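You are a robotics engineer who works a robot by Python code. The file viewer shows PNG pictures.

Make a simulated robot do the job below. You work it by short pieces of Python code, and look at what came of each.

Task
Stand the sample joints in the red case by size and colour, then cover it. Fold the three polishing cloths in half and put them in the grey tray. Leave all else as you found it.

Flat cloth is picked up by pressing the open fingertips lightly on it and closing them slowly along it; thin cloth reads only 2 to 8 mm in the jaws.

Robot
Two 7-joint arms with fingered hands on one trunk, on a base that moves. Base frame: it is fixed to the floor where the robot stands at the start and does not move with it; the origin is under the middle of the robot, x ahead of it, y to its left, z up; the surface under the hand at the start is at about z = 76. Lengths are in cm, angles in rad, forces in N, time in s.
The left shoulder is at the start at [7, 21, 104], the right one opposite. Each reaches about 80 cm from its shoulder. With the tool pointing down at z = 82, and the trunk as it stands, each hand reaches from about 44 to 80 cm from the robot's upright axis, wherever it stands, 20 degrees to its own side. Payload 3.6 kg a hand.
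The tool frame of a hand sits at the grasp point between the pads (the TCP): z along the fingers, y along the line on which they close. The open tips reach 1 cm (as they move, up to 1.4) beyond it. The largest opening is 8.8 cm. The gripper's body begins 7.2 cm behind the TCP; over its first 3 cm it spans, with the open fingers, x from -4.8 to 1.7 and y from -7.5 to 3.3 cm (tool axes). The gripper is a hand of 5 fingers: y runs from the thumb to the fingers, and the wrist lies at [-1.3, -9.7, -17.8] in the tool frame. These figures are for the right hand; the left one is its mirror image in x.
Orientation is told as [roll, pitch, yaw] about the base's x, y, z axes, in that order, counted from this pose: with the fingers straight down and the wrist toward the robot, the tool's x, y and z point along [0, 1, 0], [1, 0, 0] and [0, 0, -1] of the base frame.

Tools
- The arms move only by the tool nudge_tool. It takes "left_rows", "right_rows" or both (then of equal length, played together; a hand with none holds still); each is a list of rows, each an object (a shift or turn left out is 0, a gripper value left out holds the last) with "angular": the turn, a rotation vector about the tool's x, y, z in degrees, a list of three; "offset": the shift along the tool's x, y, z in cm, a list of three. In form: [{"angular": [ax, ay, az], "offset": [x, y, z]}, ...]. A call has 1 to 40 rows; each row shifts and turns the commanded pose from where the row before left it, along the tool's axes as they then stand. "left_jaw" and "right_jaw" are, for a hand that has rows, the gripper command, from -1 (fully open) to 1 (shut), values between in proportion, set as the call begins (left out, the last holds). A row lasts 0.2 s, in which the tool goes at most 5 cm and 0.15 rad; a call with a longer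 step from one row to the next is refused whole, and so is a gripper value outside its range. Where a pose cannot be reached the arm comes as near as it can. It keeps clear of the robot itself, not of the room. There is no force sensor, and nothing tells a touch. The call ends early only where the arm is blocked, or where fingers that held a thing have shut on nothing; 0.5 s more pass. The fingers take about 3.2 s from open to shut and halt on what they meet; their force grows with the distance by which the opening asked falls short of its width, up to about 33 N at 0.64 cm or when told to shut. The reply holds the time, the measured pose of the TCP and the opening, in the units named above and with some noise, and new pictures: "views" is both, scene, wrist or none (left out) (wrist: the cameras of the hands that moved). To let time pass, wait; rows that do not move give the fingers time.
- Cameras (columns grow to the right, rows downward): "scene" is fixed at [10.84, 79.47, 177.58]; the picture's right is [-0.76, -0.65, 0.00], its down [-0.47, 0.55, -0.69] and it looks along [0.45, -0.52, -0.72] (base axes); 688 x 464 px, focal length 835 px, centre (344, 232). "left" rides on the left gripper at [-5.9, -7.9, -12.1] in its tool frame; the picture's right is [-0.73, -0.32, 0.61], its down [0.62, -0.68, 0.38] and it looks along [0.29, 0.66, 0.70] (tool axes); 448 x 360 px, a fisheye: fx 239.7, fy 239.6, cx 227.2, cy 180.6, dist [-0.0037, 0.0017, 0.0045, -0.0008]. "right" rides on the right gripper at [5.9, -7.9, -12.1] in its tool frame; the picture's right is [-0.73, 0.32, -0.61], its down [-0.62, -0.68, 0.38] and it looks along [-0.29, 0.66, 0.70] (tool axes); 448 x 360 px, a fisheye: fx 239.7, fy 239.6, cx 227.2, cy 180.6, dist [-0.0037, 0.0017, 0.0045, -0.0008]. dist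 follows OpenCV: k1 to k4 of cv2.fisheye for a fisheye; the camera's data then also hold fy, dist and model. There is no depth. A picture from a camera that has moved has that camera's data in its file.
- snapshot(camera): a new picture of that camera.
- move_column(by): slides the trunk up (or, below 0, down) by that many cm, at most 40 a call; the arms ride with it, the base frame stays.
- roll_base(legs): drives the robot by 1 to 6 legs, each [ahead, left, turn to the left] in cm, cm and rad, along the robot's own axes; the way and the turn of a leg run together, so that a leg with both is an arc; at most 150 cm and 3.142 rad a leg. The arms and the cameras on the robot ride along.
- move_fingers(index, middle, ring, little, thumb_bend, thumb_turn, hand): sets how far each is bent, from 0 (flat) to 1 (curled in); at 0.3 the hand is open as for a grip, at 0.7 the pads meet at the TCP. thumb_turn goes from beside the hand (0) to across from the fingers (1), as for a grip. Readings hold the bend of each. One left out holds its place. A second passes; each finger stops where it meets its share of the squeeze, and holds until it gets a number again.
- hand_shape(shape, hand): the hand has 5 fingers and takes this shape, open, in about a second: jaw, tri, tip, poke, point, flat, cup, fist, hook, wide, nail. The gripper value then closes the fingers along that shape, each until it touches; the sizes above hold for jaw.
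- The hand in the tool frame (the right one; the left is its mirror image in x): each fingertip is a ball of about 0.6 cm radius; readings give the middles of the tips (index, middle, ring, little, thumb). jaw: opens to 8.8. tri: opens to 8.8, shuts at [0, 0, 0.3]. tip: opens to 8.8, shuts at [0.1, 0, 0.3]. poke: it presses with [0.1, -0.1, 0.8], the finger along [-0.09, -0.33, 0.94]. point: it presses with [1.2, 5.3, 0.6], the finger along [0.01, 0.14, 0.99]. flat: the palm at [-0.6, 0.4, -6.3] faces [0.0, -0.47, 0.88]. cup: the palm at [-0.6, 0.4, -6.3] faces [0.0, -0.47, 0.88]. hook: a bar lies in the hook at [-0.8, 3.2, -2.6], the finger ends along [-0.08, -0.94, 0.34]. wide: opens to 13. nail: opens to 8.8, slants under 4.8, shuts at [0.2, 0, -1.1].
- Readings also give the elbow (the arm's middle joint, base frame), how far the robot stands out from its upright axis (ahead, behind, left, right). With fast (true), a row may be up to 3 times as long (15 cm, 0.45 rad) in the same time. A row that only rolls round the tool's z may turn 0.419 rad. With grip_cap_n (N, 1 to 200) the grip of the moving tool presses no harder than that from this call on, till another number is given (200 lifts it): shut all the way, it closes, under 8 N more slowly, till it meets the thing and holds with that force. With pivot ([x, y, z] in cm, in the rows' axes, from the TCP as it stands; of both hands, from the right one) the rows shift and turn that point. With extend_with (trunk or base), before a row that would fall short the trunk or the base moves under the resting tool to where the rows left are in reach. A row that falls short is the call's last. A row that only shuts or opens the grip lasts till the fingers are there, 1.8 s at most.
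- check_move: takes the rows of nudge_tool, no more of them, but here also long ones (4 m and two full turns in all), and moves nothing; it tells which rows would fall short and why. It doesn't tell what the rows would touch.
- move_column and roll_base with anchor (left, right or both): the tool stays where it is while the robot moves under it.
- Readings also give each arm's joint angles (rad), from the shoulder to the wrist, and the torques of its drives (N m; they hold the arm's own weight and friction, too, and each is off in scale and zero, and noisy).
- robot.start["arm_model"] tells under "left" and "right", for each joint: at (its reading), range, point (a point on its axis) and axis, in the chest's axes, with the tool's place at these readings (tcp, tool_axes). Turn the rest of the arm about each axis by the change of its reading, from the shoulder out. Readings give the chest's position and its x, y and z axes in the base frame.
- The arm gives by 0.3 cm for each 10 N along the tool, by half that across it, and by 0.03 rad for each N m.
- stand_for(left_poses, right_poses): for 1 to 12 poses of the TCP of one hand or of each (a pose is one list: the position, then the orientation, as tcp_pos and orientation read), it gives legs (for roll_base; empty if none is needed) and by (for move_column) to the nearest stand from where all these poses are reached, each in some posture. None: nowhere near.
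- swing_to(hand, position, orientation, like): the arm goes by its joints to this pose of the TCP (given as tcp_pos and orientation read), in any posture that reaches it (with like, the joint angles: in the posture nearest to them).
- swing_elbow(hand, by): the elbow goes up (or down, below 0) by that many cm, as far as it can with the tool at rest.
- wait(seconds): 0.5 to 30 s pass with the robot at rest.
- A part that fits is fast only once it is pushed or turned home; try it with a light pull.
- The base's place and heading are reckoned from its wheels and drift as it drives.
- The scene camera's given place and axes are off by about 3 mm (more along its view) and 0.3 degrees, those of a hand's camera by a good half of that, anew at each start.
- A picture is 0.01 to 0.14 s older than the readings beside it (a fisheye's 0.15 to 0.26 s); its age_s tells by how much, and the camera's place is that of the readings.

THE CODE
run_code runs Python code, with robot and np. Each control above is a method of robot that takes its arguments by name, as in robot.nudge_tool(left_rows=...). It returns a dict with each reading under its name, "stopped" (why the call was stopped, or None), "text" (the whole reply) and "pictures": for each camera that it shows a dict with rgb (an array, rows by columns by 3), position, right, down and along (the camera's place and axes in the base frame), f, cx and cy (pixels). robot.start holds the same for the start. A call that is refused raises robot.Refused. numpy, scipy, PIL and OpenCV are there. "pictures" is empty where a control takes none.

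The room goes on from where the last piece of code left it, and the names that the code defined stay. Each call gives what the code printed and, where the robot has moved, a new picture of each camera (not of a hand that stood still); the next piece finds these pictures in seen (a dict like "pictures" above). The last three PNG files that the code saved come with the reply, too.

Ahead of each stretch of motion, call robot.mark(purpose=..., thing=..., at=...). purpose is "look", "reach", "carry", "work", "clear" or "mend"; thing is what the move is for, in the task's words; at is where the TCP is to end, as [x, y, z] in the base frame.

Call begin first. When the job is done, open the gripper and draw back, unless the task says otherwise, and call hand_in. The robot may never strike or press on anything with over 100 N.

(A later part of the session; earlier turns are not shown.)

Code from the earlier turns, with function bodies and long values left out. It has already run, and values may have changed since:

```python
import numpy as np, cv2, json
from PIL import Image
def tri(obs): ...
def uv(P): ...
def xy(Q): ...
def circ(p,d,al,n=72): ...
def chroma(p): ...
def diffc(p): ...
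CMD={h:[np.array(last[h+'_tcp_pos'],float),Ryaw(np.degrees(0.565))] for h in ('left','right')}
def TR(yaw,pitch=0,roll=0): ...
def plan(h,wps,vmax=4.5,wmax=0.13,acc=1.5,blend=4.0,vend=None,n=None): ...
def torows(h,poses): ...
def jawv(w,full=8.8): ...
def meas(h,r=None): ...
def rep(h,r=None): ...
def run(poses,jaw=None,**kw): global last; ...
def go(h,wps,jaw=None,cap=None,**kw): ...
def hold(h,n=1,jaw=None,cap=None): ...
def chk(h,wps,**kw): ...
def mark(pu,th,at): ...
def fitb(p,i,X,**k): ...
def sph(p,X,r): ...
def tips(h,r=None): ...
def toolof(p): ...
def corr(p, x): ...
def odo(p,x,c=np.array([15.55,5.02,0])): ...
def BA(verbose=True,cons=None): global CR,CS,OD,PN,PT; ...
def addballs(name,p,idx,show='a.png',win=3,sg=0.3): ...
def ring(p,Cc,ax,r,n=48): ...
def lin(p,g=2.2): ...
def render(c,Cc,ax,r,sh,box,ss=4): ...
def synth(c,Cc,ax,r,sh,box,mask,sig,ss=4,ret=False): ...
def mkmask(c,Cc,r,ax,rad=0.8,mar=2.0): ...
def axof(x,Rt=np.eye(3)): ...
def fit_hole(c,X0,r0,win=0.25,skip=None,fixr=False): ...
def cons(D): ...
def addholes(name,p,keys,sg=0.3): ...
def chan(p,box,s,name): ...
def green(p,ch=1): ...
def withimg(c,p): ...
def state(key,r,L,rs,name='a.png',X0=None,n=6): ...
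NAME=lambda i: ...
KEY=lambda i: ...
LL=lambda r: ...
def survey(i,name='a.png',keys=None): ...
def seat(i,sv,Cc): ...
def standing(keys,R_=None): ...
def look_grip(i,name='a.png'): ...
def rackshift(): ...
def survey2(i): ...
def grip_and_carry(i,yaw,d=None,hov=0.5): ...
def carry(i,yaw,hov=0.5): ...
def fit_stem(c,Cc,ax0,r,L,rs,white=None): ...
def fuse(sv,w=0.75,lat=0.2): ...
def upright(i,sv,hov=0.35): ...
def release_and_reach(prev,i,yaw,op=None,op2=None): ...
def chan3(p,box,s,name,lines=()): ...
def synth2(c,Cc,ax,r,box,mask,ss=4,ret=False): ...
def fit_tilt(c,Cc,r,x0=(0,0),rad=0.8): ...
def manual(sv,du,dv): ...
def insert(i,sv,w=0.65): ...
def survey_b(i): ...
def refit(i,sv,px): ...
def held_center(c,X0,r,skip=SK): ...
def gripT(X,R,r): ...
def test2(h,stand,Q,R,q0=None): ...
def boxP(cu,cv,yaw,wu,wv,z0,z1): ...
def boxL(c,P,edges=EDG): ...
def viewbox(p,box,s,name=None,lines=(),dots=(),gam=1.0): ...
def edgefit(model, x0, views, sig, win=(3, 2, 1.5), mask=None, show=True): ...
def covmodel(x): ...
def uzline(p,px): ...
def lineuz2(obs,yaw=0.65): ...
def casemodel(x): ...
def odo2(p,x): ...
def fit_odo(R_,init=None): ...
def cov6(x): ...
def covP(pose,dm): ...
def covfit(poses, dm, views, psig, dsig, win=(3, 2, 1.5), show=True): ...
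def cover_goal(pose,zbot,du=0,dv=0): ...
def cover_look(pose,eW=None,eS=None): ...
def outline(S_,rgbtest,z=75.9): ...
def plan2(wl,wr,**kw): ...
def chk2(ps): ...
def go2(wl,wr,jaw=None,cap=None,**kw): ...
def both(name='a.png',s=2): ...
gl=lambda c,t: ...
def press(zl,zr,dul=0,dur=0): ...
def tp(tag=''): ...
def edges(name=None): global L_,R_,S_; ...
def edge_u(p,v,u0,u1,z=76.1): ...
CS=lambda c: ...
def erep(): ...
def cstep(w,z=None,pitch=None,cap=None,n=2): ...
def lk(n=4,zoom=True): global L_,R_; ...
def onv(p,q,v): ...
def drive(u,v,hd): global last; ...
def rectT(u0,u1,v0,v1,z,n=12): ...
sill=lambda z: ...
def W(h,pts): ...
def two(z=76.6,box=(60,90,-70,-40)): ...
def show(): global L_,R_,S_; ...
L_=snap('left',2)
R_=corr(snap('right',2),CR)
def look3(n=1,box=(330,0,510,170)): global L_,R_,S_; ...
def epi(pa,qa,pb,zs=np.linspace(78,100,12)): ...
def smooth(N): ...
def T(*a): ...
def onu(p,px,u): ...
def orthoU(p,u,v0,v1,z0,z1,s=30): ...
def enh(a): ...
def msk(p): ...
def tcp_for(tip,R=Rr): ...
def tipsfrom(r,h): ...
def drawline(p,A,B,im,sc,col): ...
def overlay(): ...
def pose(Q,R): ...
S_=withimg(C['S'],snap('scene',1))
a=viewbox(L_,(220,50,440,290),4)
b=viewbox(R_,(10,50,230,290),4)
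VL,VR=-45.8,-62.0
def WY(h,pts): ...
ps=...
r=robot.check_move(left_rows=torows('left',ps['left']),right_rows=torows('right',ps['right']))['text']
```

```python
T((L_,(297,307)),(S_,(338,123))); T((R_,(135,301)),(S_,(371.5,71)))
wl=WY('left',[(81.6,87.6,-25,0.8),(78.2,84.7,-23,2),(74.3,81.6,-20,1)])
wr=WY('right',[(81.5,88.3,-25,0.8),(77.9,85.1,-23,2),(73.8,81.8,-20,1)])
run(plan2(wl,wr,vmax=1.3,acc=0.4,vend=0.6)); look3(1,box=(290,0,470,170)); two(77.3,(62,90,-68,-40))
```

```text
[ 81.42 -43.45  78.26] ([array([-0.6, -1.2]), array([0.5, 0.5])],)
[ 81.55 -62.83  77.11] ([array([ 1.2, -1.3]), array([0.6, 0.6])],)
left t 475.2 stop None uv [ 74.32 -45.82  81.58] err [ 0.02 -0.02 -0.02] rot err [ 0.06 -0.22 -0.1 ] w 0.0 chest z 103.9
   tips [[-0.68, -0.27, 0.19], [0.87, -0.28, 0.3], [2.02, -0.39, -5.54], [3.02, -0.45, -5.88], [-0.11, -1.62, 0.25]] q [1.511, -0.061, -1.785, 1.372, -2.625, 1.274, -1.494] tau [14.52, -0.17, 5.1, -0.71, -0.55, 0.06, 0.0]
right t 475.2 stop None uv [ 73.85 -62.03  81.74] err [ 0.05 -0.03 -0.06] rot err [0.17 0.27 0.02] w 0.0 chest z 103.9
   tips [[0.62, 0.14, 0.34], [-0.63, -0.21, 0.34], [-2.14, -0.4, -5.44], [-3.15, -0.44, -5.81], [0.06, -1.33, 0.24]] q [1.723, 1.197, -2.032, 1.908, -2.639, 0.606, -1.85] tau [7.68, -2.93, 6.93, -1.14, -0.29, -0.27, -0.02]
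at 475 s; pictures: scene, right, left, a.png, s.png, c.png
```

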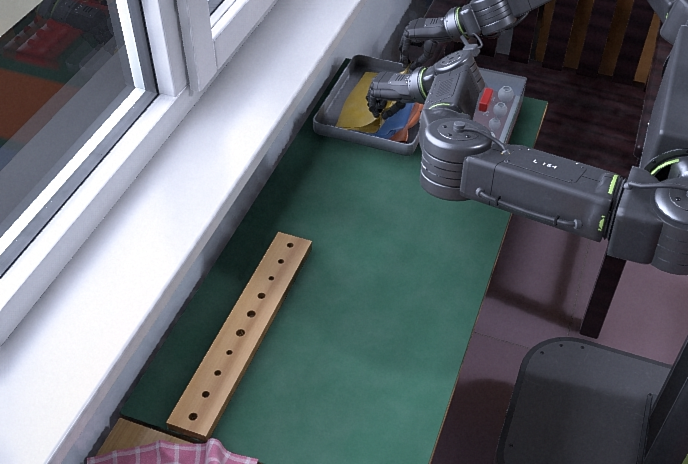

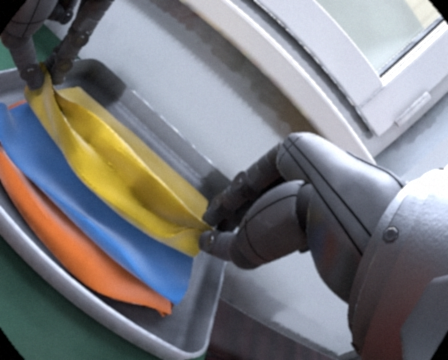

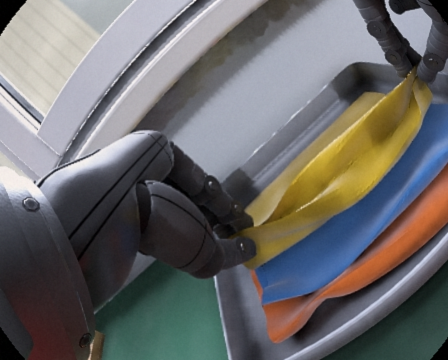

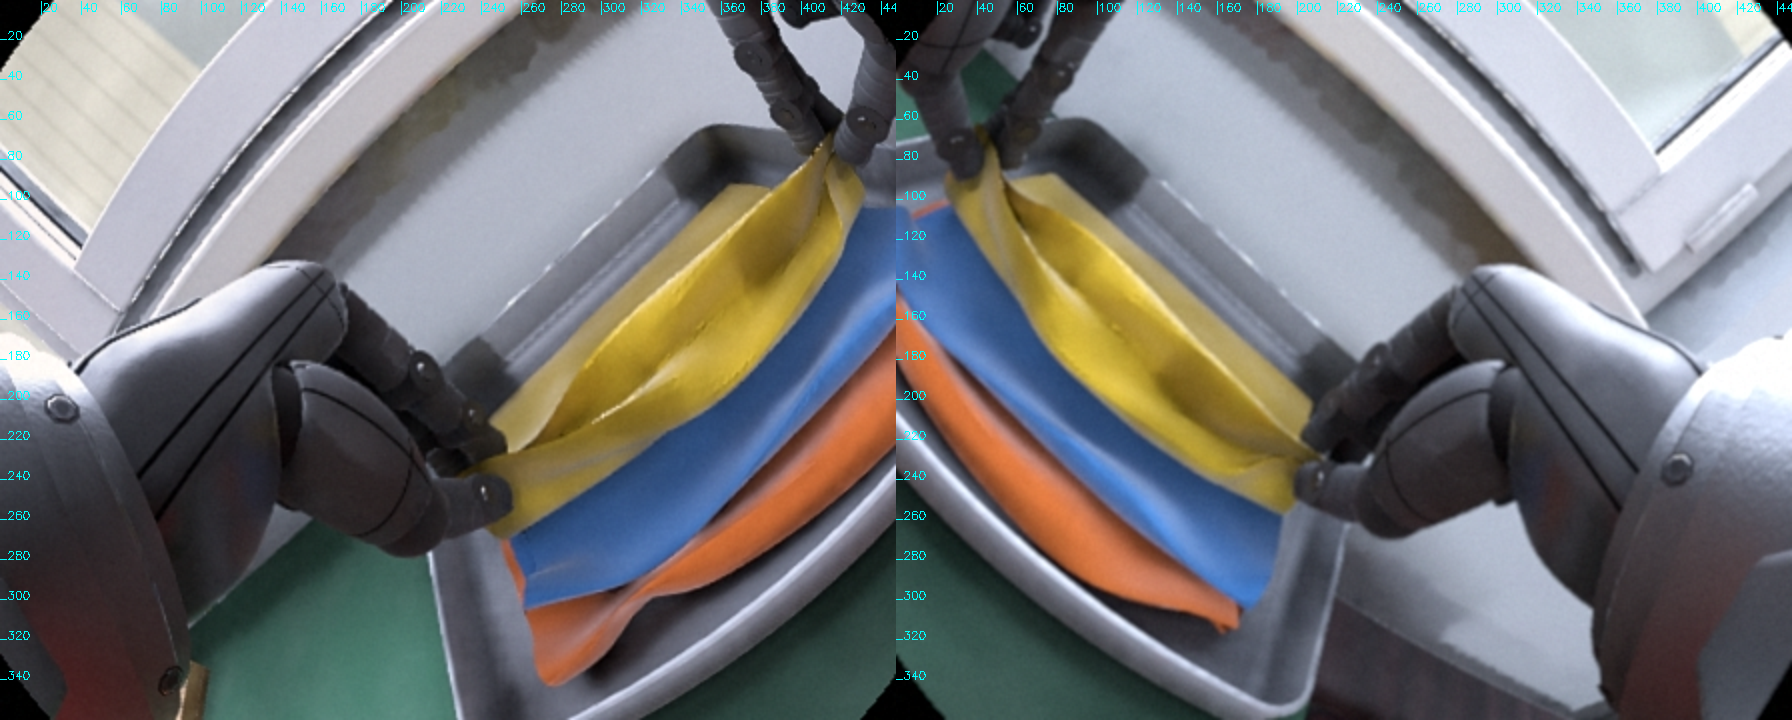

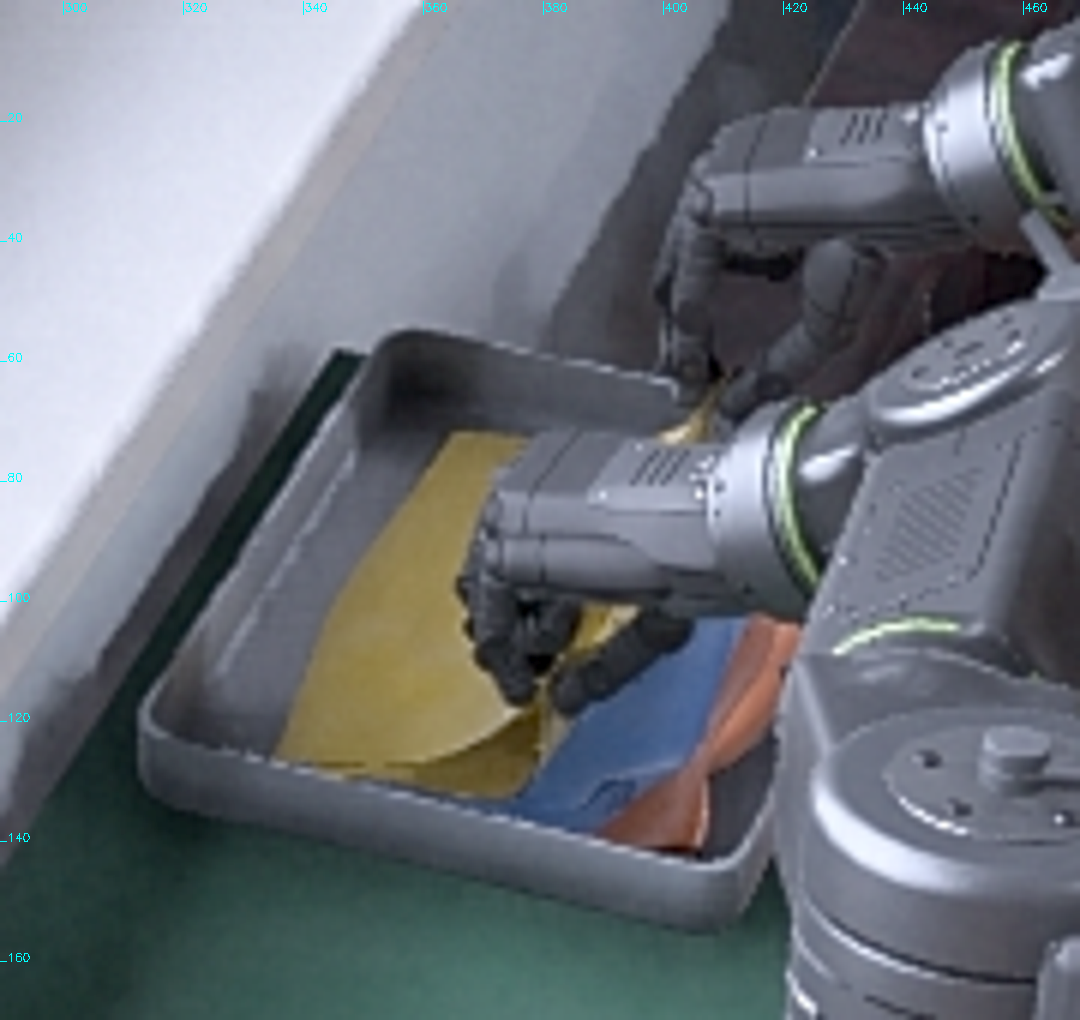

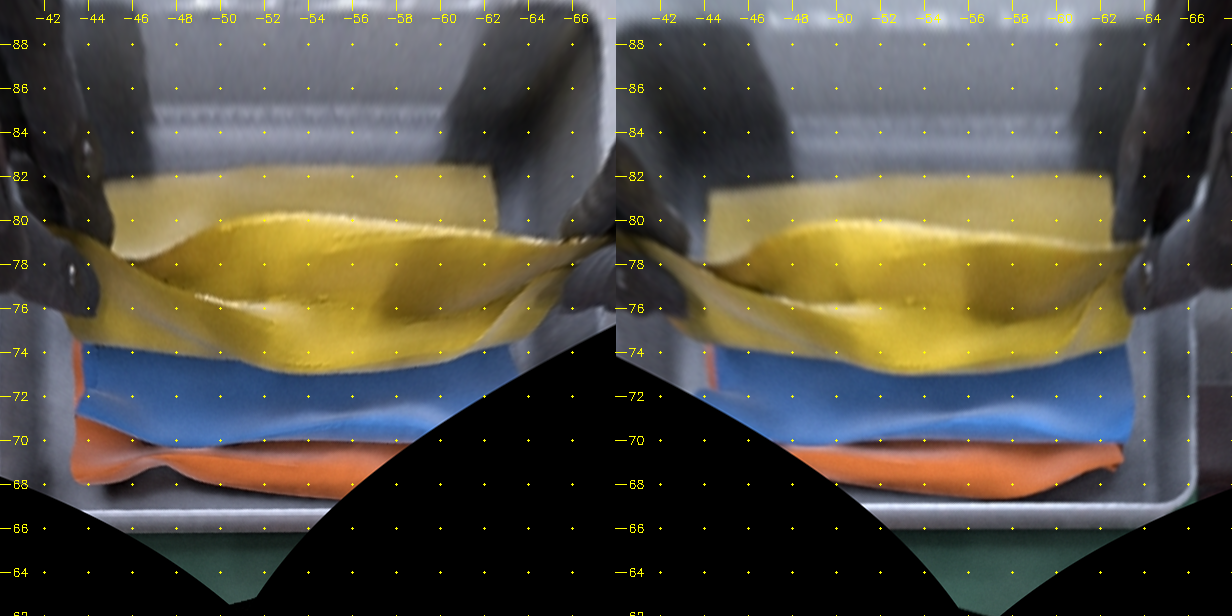

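```python
run(plan2(WY('left',[(72.4,79.6,-20,1)]),WY('right',[(71.6,79.7,-20,1)]),vmax=1.0,acc=0.5))
mark('clear','yellow polishing cloth',xy([67,VL,87]))
ps=plan2(WY('left',[(71.7,80.2,-16,0.5),(69.8,81.8,-9,1.5),(67.5,87,-2,1)]),WY('right',[(71.0,80.3,-16,0.5),(69.4,81.9,-9,1.5),(67.5,87,-2,1)]),vmax=1.8,acc=0.35,vend=1.0)
ps={h:[tuple(CMD[h])]*4+ps[h] for h in ps}
run(ps,jawv(3.6)); look3(3,box=(290,0,470,170)); two(77.6,(62,90,-68,-40))
```

```text
left t 476.6 stop None uv [ 72.42 -45.79  79.63] err [0.02 0.01 0.03] rot err [ 0.06 -0.22 -0.1 ] w 0.0 chest z 103.86
   tips [[-0.68, -0.27, 0.19], [0.87, -0.28, 0.3], [2.02, -0.39, -5.54], [3.02, -0.45, -5.88], [-0.11, -1.62, 0.25]] q [1.468, -0.054, -1.801, 1.431, -2.679, 1.318, -1.449] tau [13.64, 0.08, 4.93, -0.3, -0.58, 0.12, 0.09]
right t 476.6 stop None uv [ 71.59 -62.    79.68] err [-0.01  0.   -0.02] rot err [0.19 0.22 0.02] w 0.0 chest z 103.86
   tips [[0.62, 0.14, 0.34], [-0.63, -0.21, 0.34], [-2.14, -0.4, -5.44], [-3.15, -0.44, -5.81], [0.06, -1.33, 0.24]] q [1.651, 1.248, -2.018, 1.976, -2.763, 0.623, -1.772] tau [6.6, -1.34, 6.6, -0.5, -0.38, -0.22, 0.03]
left t 480.5 stop None uv [ 67.47 -45.79  87.02] err [-0.03  0.01  0.02] rot err [-0.11 -0.03  0.01] w 3.67 chest z 103.88
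   tips [[-0.7, 2.45, 0.33], [0.7, 2.33, 0.25], [2.12, -0.63, -4.57], [3.03, -0.82, -5.24], [-0.01, -2.48, 0.22]] q [1.691, -0.04, -1.681, 1.485, -2.126, 1.398, -1.614] tau [14.35, 1.43, 5.5, -0.67, -0.41, 0.04, 0.01]
right t 480.5 stop None uv [ 67.54 -62.03  86.95] err [ 0.04 -0.03 -0.05] rot err [ 0.2  -0.16 -0.07] w 3.64 chest z 103.88
   tips [[0.79, 2.41, 0.3], [-0.67, 2.35, 0.32], [-2.11, -0.6, -4.64], [-3.06, -0.71, -5.24], [0.01, -2.5, 0.22]] q [2.023, 1.257, -2.073, 2.018, -1.967, 0.927, -2.318] tau [7.02, -6.19, 6.9, -1.28, -0.22, -0.37, -0.03]
at 480 s; pictures: scene, right, left, a.png, s.png, c.png
```

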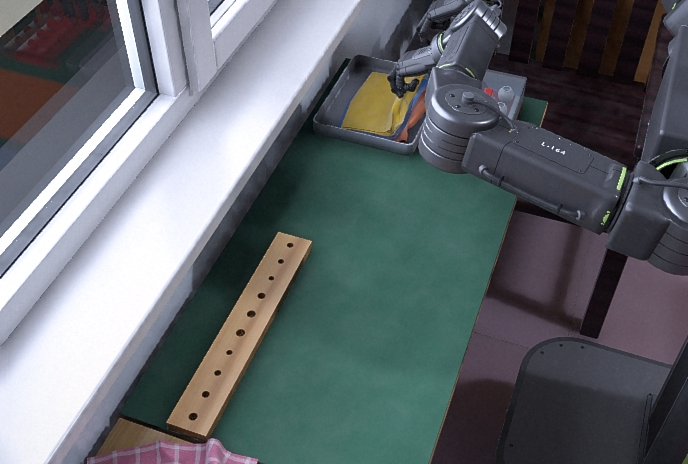

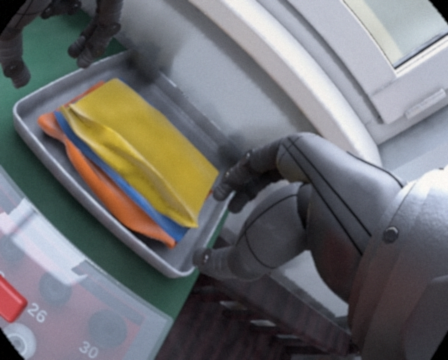

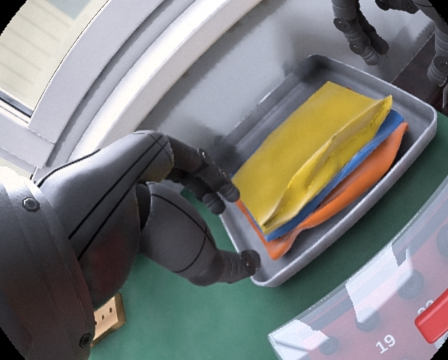

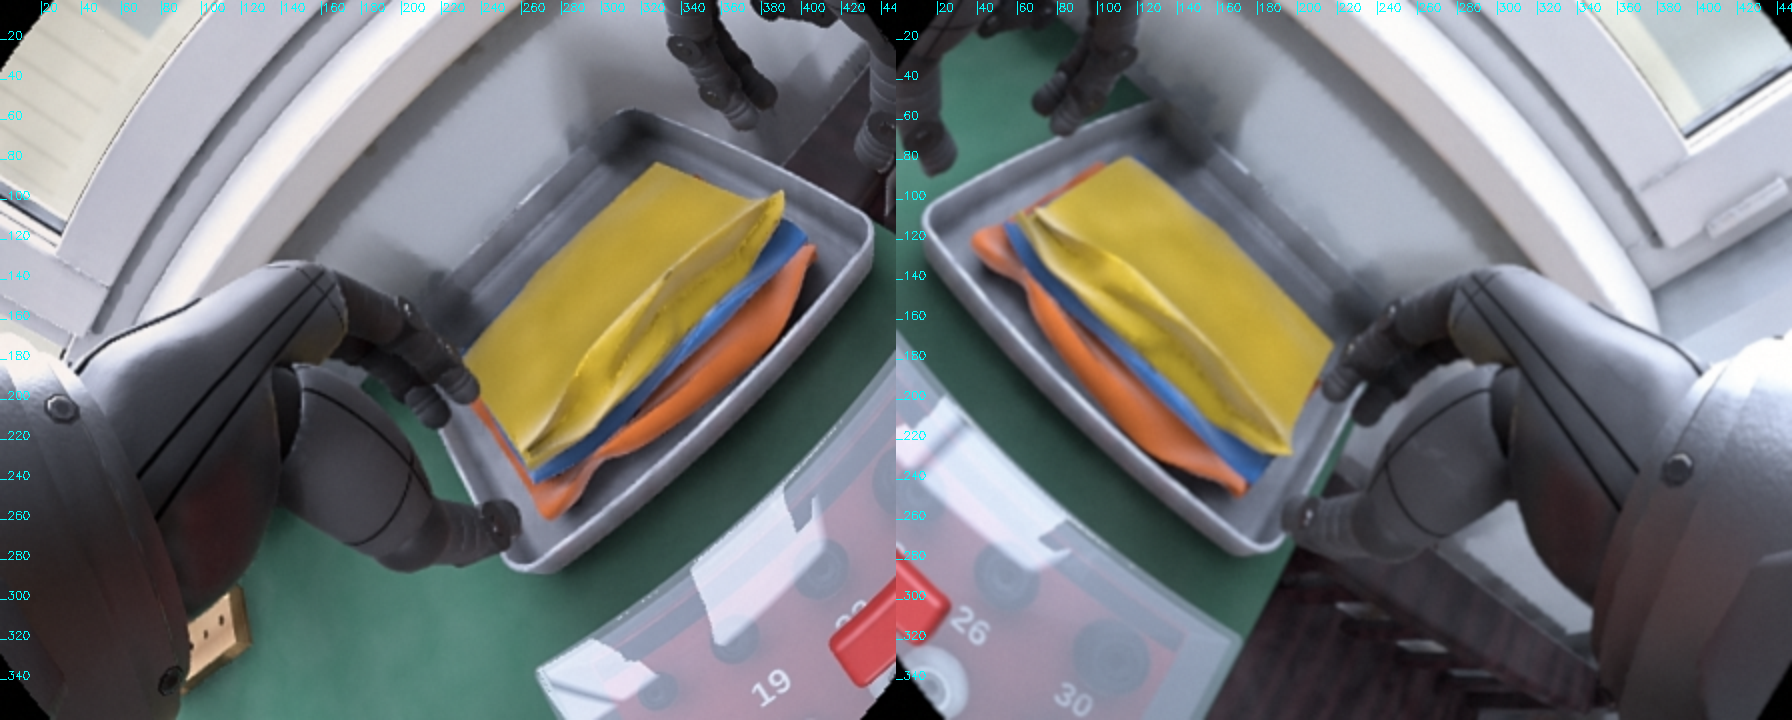

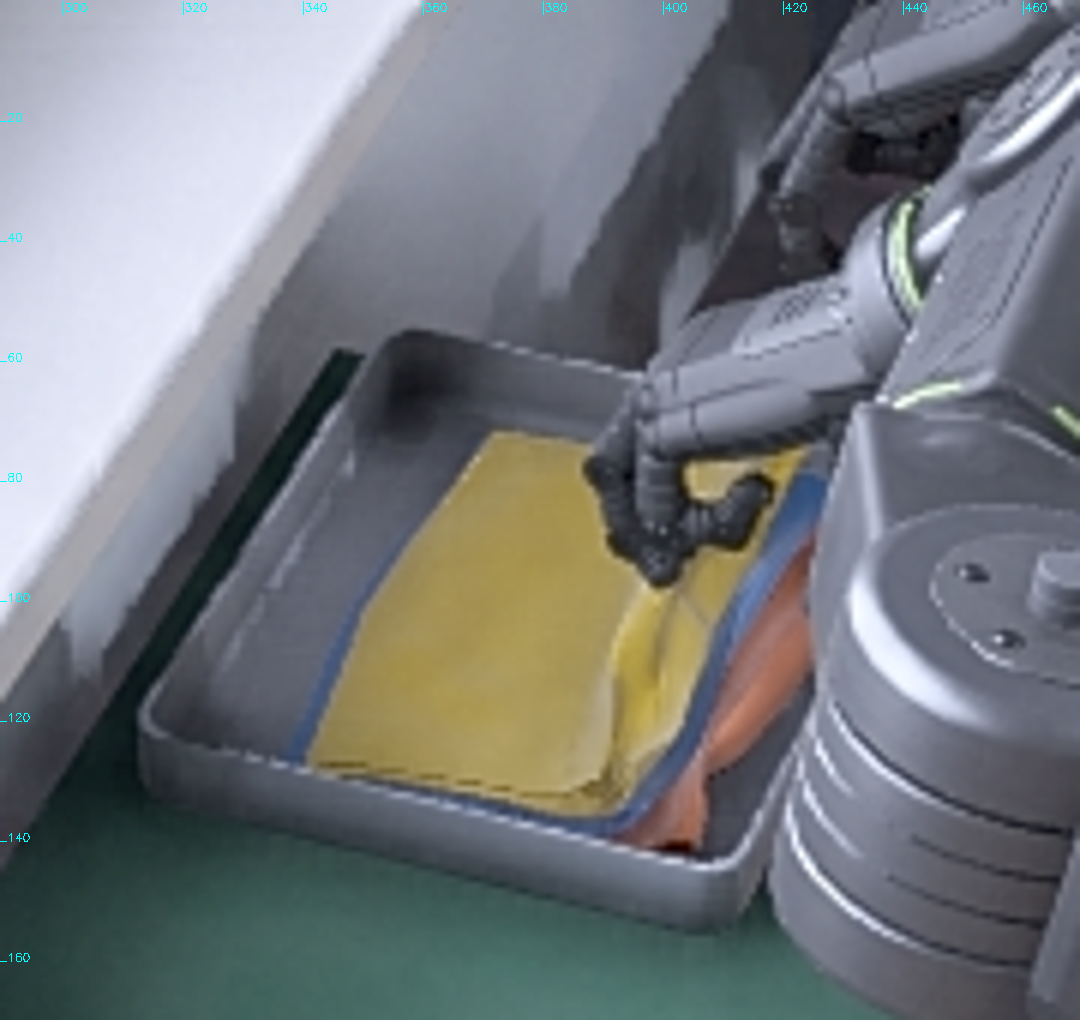

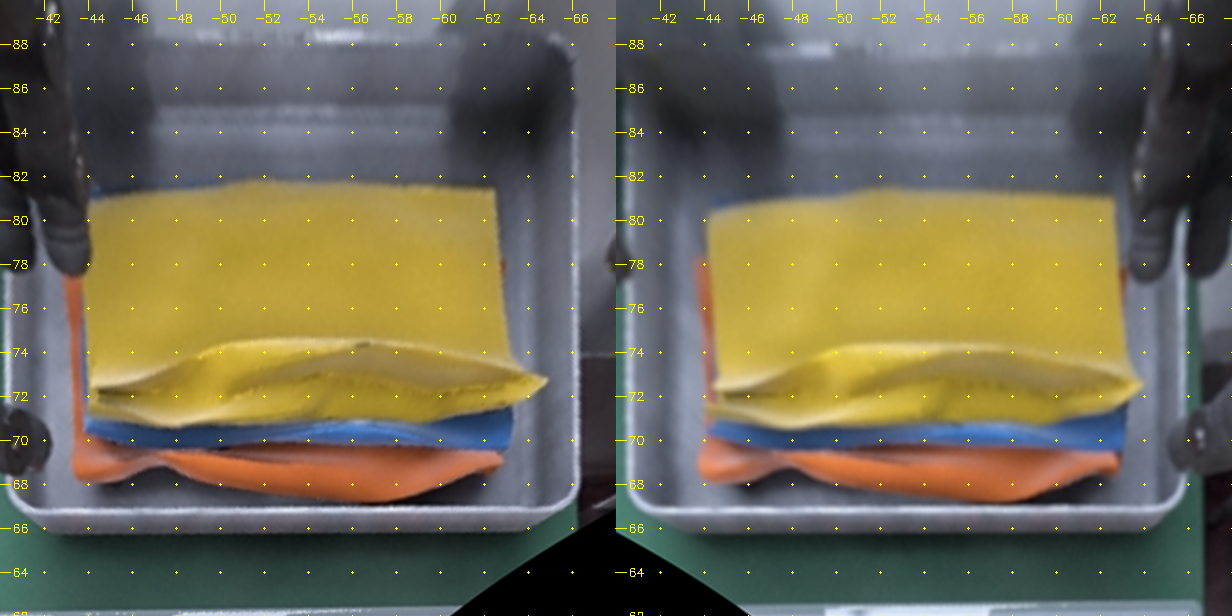

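```python
look3(6,box=(330,50,450,160))
a=viewbox(L_,(220,70,420,270),4.5); b=viewbox(R_,(30,70,230,270),4.5)
Image.fromarray(np.hstack([enh(a),enh(b)])).save('b.png')
viewbox(S_,(330,60,440,155),10,'s.png',gam=0.8)
import os; os.remove('a.png')
T((L_,(390,98)),(R_,(197,229))); T((L_,(262,229)),(R_,(64,109)))
T((L_,(328,83)),(R_,(217,175))); T((L_,(328,83)),(S_,(371.5,72)))
```

```text
Traceback (most recent call last):
  File "code205", line 3, in <module>
    a=viewbox(L_,(220,70,420,270),4.5); b=viewbox(R_,(30,70,230,270),4.5)
  File "code66", line 11, in viewbox
    a=np.array(Image.fromarray(p['rgb']).crop(box).resize(((x1-x0)*s,(y1-y0)*s),Image.BICUBIC)); a=(255*(a/255.)**gam).astype(np.uint8)
               ~~~~~~~~~~~~~~~~~~~~~~~~~~~~~~~~~~~~~~~~~~^^^^^^^^^^^^^^^^^^^^^^^^^^^^^^^^^^^^^
TypeError: 'float' object cannot be interpreted as an integer
at 480 s; pictures: a.png, s.png
```

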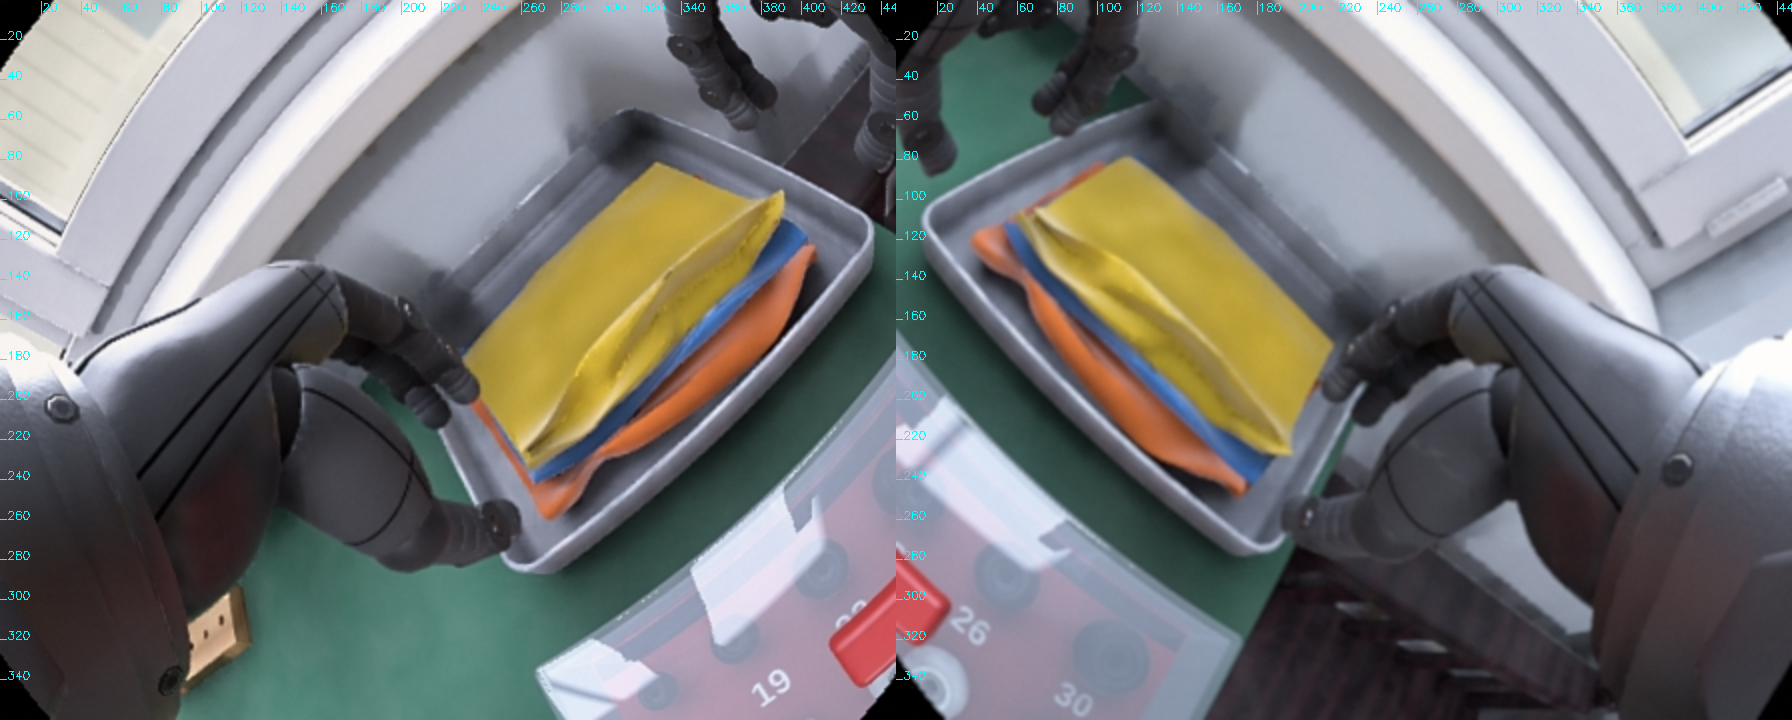

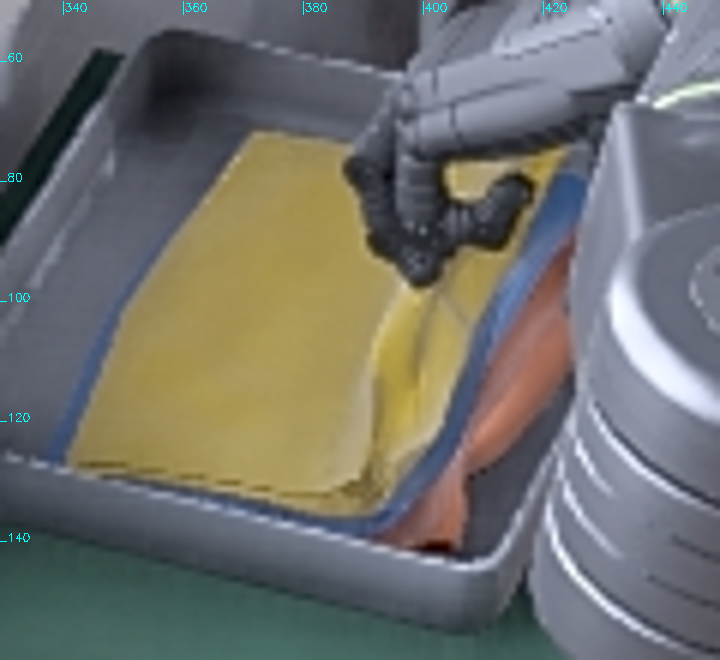

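```python
a=viewbox(L_,(220,70,400,250),5); b=viewbox(R_,(45,70,225,250),5)
Image.fromarray(np.hstack([enh(a),enh(b)])).save('b.png')
viewbox(S_,(330,60,440,155),10,'s.png',gam=0.8)
T((L_,(390,98)),(R_,(197,229))); T((L_,(390,98)),(S_,(424,75))); T((L_,(262,229)),(R_,(64,109)))
T((L_,(328,83)),(R_,(217,175))); T((L_,(328,83)),(S_,(371.5,72)))
# crest of the upper pleat: scene points against the wrist-camera crest line
crestL=np.array([(265,223),(278,203),(290,180),(305,163),(322,144),(335,131),(352,117),(372,102)],float)
cl=np.vstack([np.linspace(crestL[i],crestL[i+1],30) for i in range(len(crestL)-1)])
for s in [(391,118),(391.5,110),(395,101),(399,97)]:
    best=min(((np.abs(tri([(L_,q),(S_,s)])[1]).max(),i) for i,q in enumerate(cl)))
    print(s,np.round(uv(tri([(L_,cl[best[1]]),(S_,s)])[0]),2),best[0])
```

```text
[ 71.71 -63.76  78.6 ] ([array([0.8, 0.8]), array([ 0.7, -0.9])],)
[ 70.96 -63.08  79.27] ([array([1.8, 3.7]), array([-1.1, -1.7])],)
[ 72.63 -43.68  76.07] ([array([1.3, 1.3]), array([ 1.2, -1.4])],)
[ 83.16 -63.36  75.18] ([array([1.2, 1.1]), array([ 1.1, -1.3])],)
[ 81.51 -62.43  77.2 ] ([array([-0.2, -0.6]), array([0.1, 0.4])],)
(391, 118) [ 72.54 -47.95  78.77] 0.0
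(391.5, 110) [ 73.06 -49.74  79.19] 0.1
(395, 101) [ 73.31 -52.55  79.26] 0.0
(399, 97) [ 72.64 -52.81  80.22] 0.0
at 480 s; pictures: b.png, s.png
```

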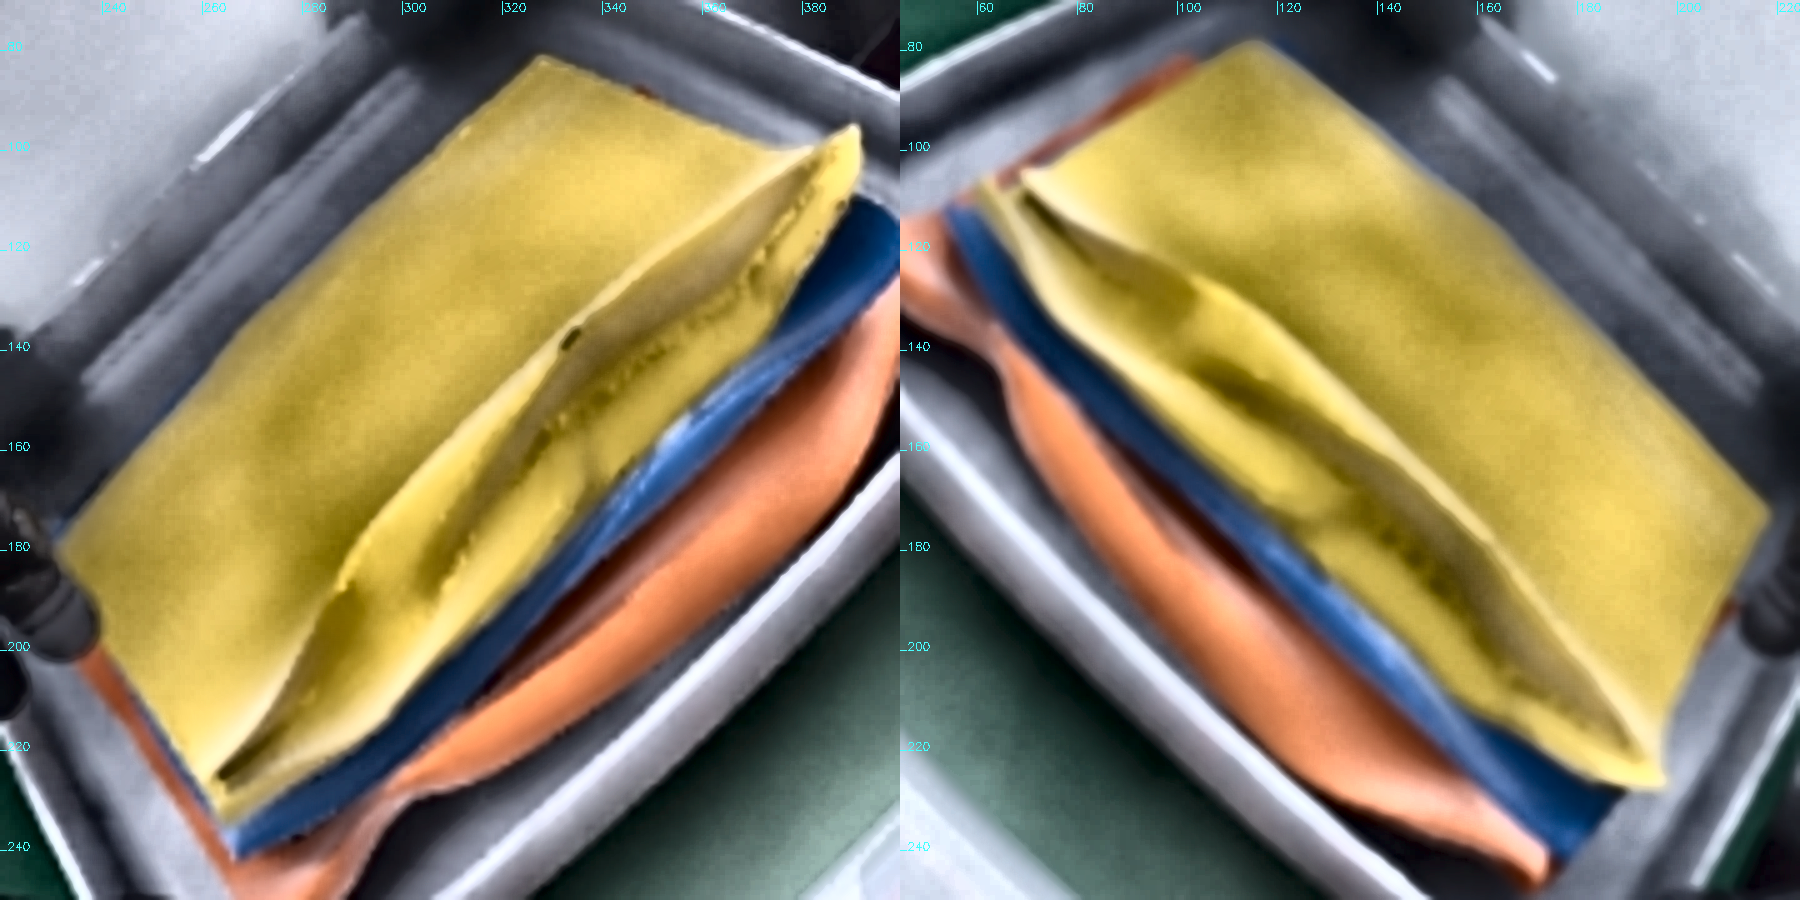

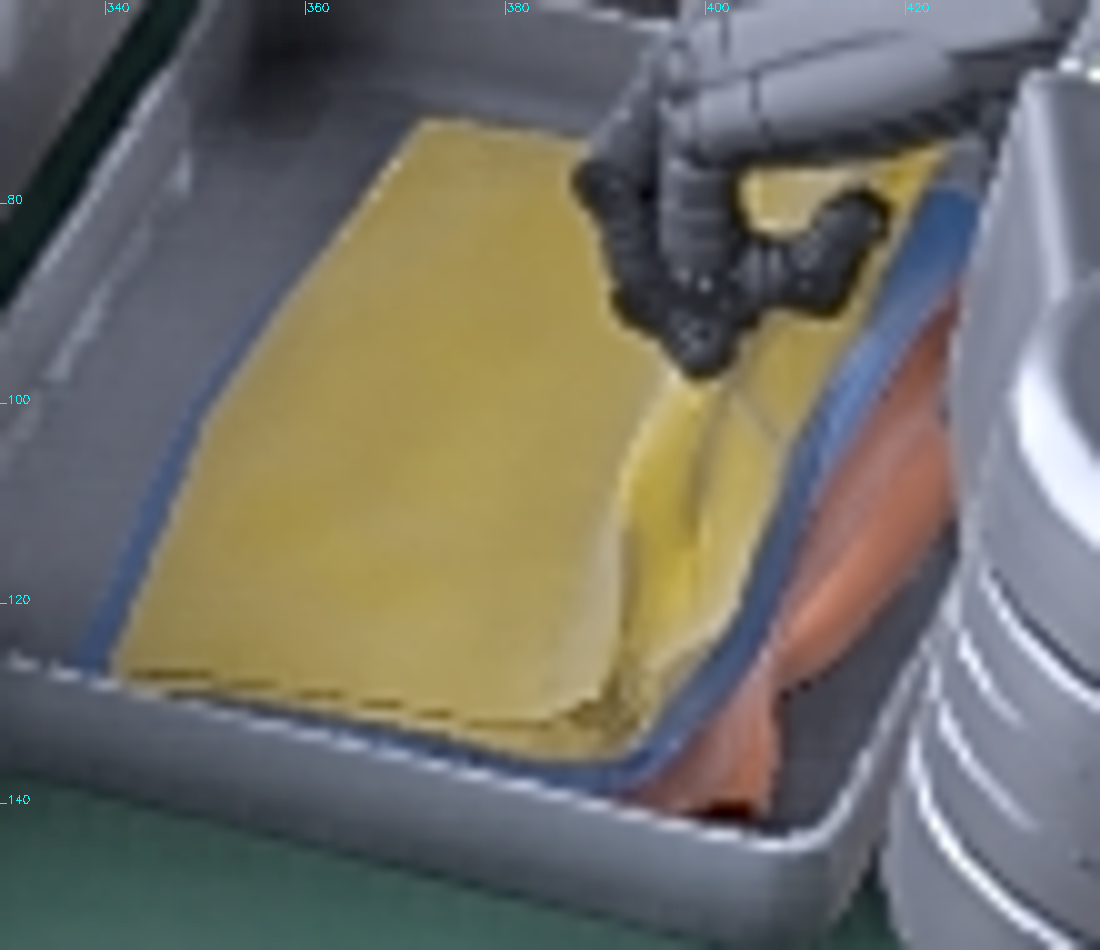

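```python
Rv=TR(3,0)
wr=[(xy([73.8,-53.3,82.5]),Rv,2.5),(xy([73.9,-53.3,79.3]),Rv,0.6),(xy([75.0,-53.3,79.0]),Rv,0.3),(xy([75.1,-53.3,78.5]),Rv)]
wl=[(xy([72.5,-37.3,84.5]),TR(-10,-4))]
ps={'right':plan('right',wr,vmax=1.8,acc=0.6,vend=0.25)}
n=len(ps['right']); pl=plan('left',wl,vmax=2.0,acc=0.8); ps['left']=pl+[pl[-1]]*(n-len(pl))
print(n,[round(float(np.linalg.norm(a[0]-b[0])),1) for a,b in zip(ps['left'],ps['right'])])
r=robot.check_move(left_rows=torows('left',ps['left']),right_rows=torows('right',ps['right']))['text']; print(r[:200])
if r.startswith('every row'):
    mark('mend','yellow polishing cloth',wr[-1][0])
    run(ps,{'right':jawv(2.7)}); tp('astride'); lk(2,zoom=False)
    Image.fromarray(np.hstack([enh(viewbox(L_,(280,40,448,220),5)),enh(viewbox(R_,(110,140,278,320),5))])).save('b.png')
```

```text
14 [16.3, 16.6, 16.8, 17.0, 17.2, 17.4, 17.1, 16.6, 16.4, 16.7, 16.9, 17.1, 17.2, 17.3]
every row is in reach
left fingertips at the last pose, as now bent (base frame): [[83.4, -10.5, 84.4], [83.2, -9.2, 84.4], [79.6, -8.4, 89.0], [79.3, -7.4, 89.6], [78.5, -10.7, 84.1]]
right fingertip
right t 483.6 stop None uv [ 75.11 -53.31  78.57] err [ 0.01 -0.01  0.07] rot err [ 0.04 -0.11 -0.2 ] w 2.83 chest z 103.95
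   tips [[0.7, 1.91, 0.27], [-0.66, 1.91, 0.2], [-2.16, -0.54, -4.6], [-2.97, -0.65, -5.29], [0.03, -2.08, 0.24]] q [1.768, 0.815, -2.08, 1.703, -2.114, 0.808, -2.0] tau [10.76, -2.9, 5.8, -1.44, -0.4, -0.34, 0.01]
left t 483.6 stop None uv [ 72.51 -37.33  84.54] err [ 0.01 -0.03  0.04] rot err [ 0.09  0.12 -0.02] w 3.67 chest z 103.95
   tips [[-0.7, 2.45, 0.33], [0.7, 2.33, 0.25], [2.12, -0.63, -4.57], [3.03, -0.82, -5.24], [-0.01, -2.48, 0.22]] q [1.723, 0.206, -1.827, 1.587, -2.152, 1.143, -1.721] tau [14.21, 0.48, 5.15, -1.39, -0.52, -0.17, 0.08]
left w 3.67 bend [0.53, 0.54, 0.95, 0.96, 0.52, 1.0] | idx [ 74.81 -38.45  84.38] mid [ 74.93 -37.05  84.45] th [ 70.08 -36.91  84.15] | tool z [0.33 0.25 0.22] y [ 2.45  2.33 -2.48]
right w 2.83 bend [0.58, 0.58, 0.95, 0.96, 0.57, 1.0] | idx [ 76.98 -52.52  78.3 ] mid [ 77.05 -53.88  78.37] th [ 73.03 -53.38  78.33] | tool z [0.27 0.2  0.24] y [ 1.91  1.91 -2.08]
at 484 s; pictures: scene, right, left, a.png, b.png
```

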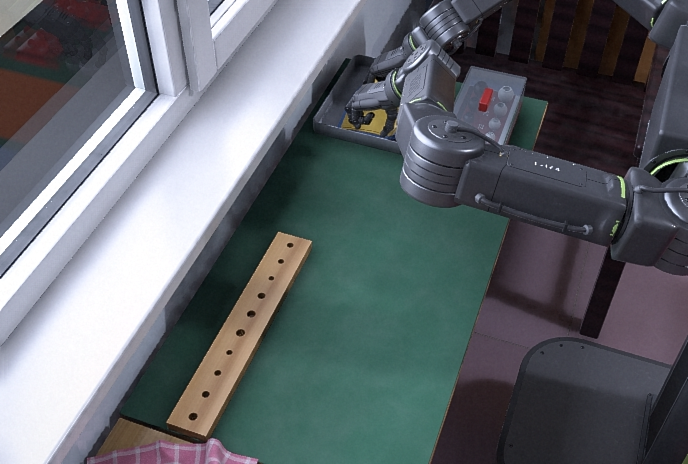

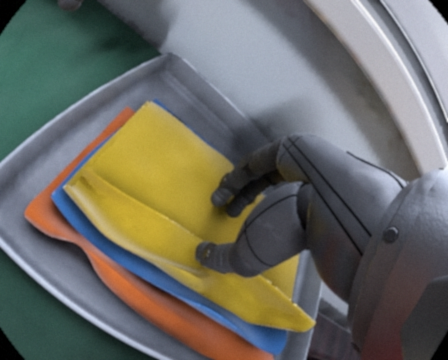

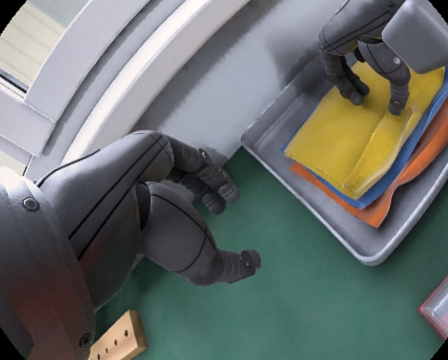

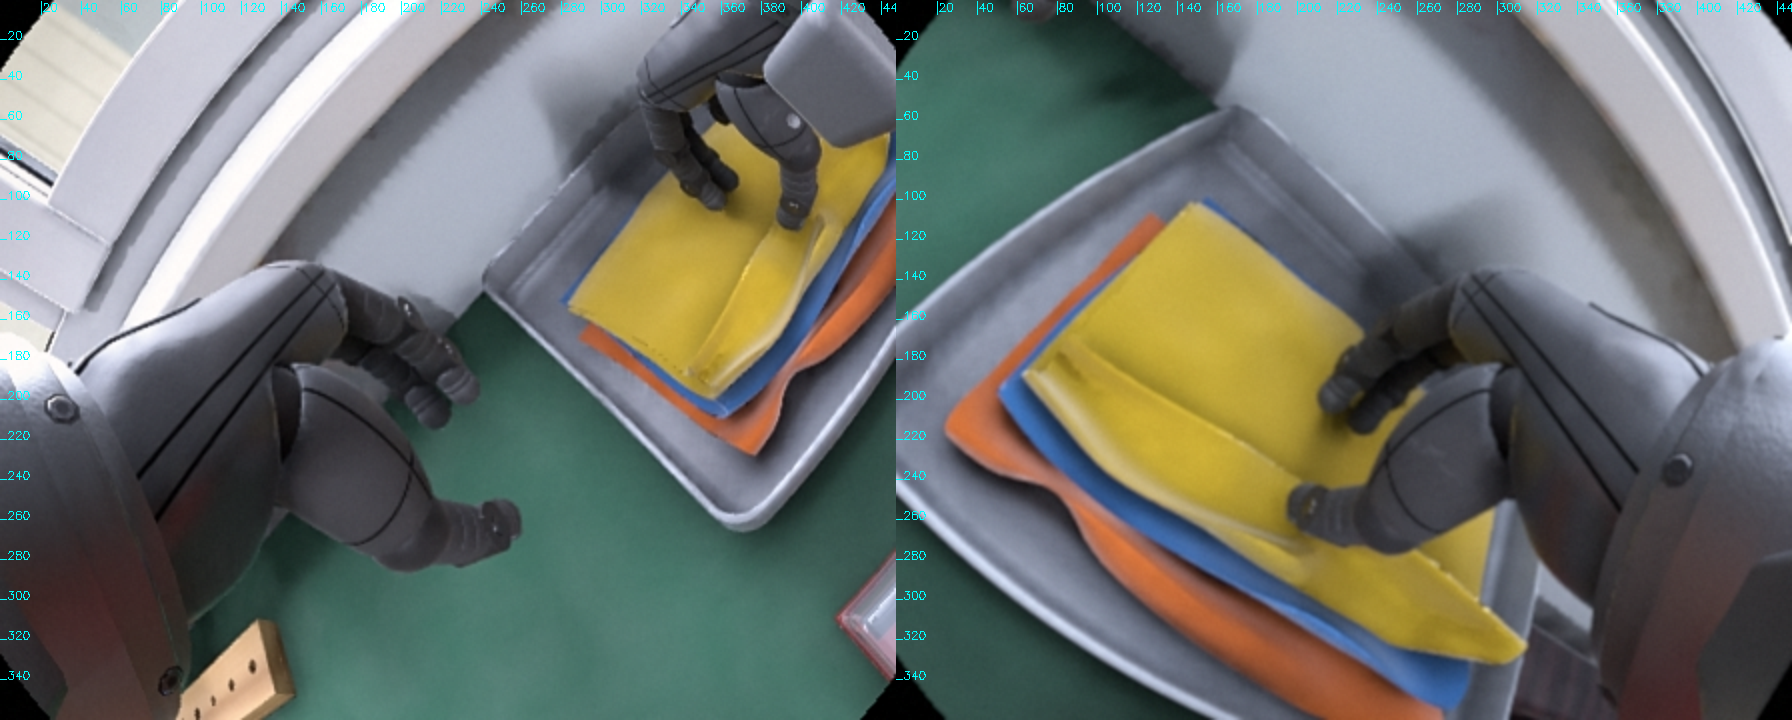

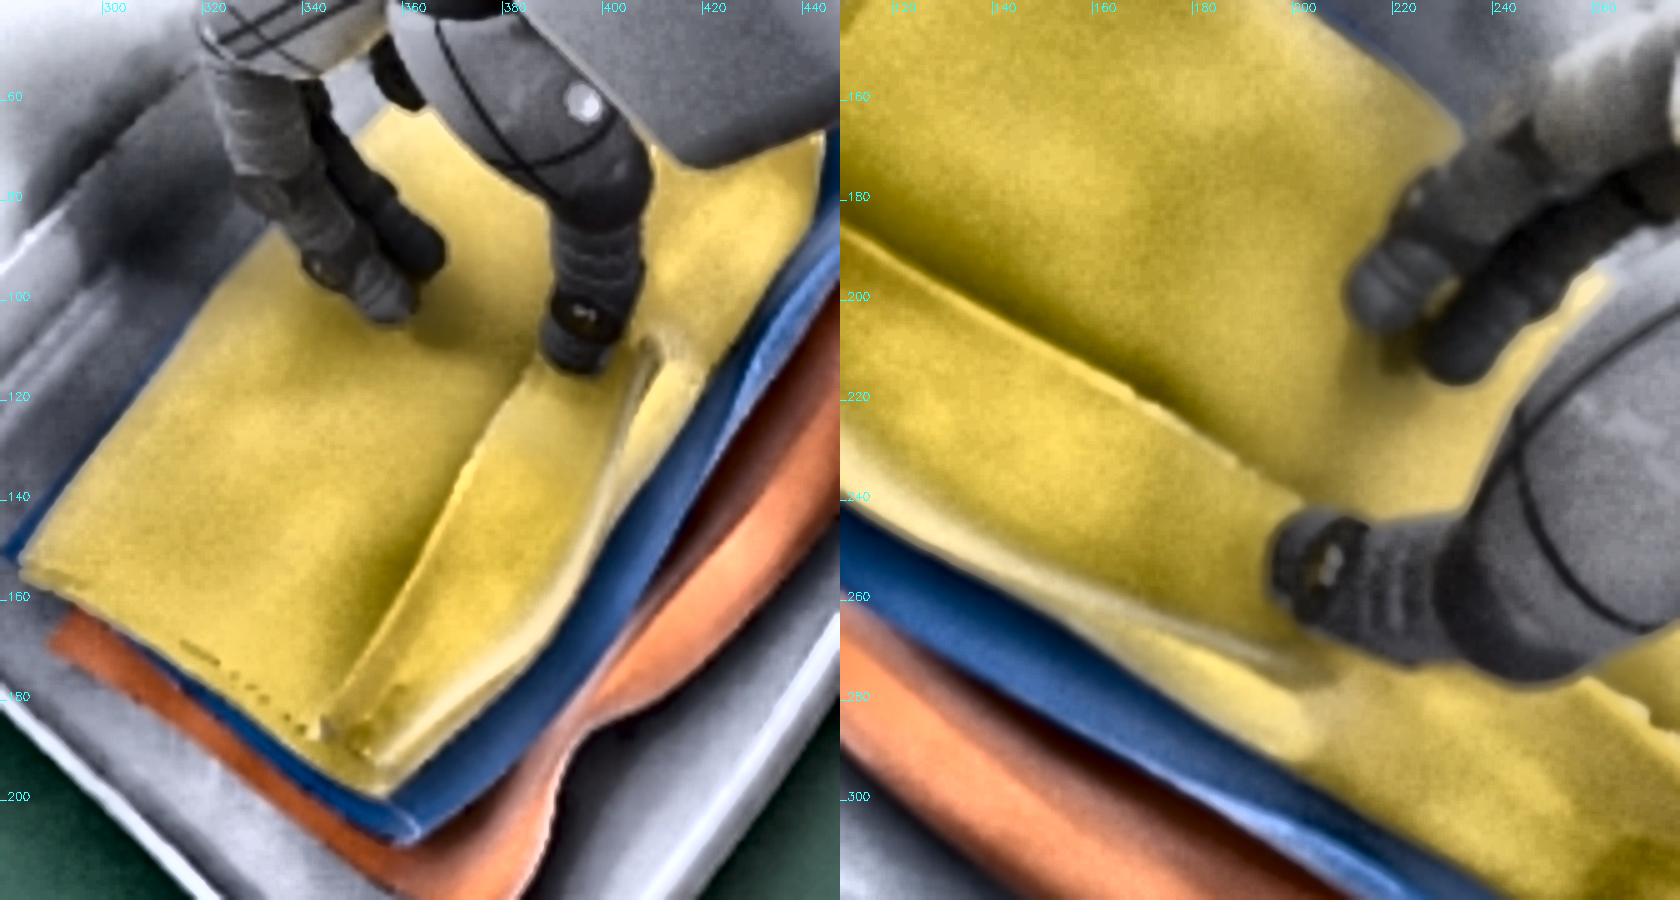

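```python
tp('now')
```

```text
left w 3.67 bend [0.53, 0.54, 0.95, 0.96, 0.52, 1.0] | idx [ 74.81 -38.45  84.38] mid [ 74.93 -37.05  84.45] th [ 70.08 -36.91  84.15] | tool z [0.33 0.25 0.22] y [ 2.45  2.33 -2.48]
right w 2.83 bend [0.58, 0.58, 0.95, 0.96, 0.57, 1.0] | idx [ 76.98 -52.52  78.3 ] mid [ 77.05 -53.88  78.37] th [ 73.03 -53.38  78.33] | tool z [0.27 0.2  0.24] y [ 1.91  1.91 -2.08]
at 484 s; pictures: none, as the robot has not moved
```

```python
look3(4); two(77.8,(62,90,-68,-40))
```

```text
at 484 s; pictures: a.png, s.png, c.png
```

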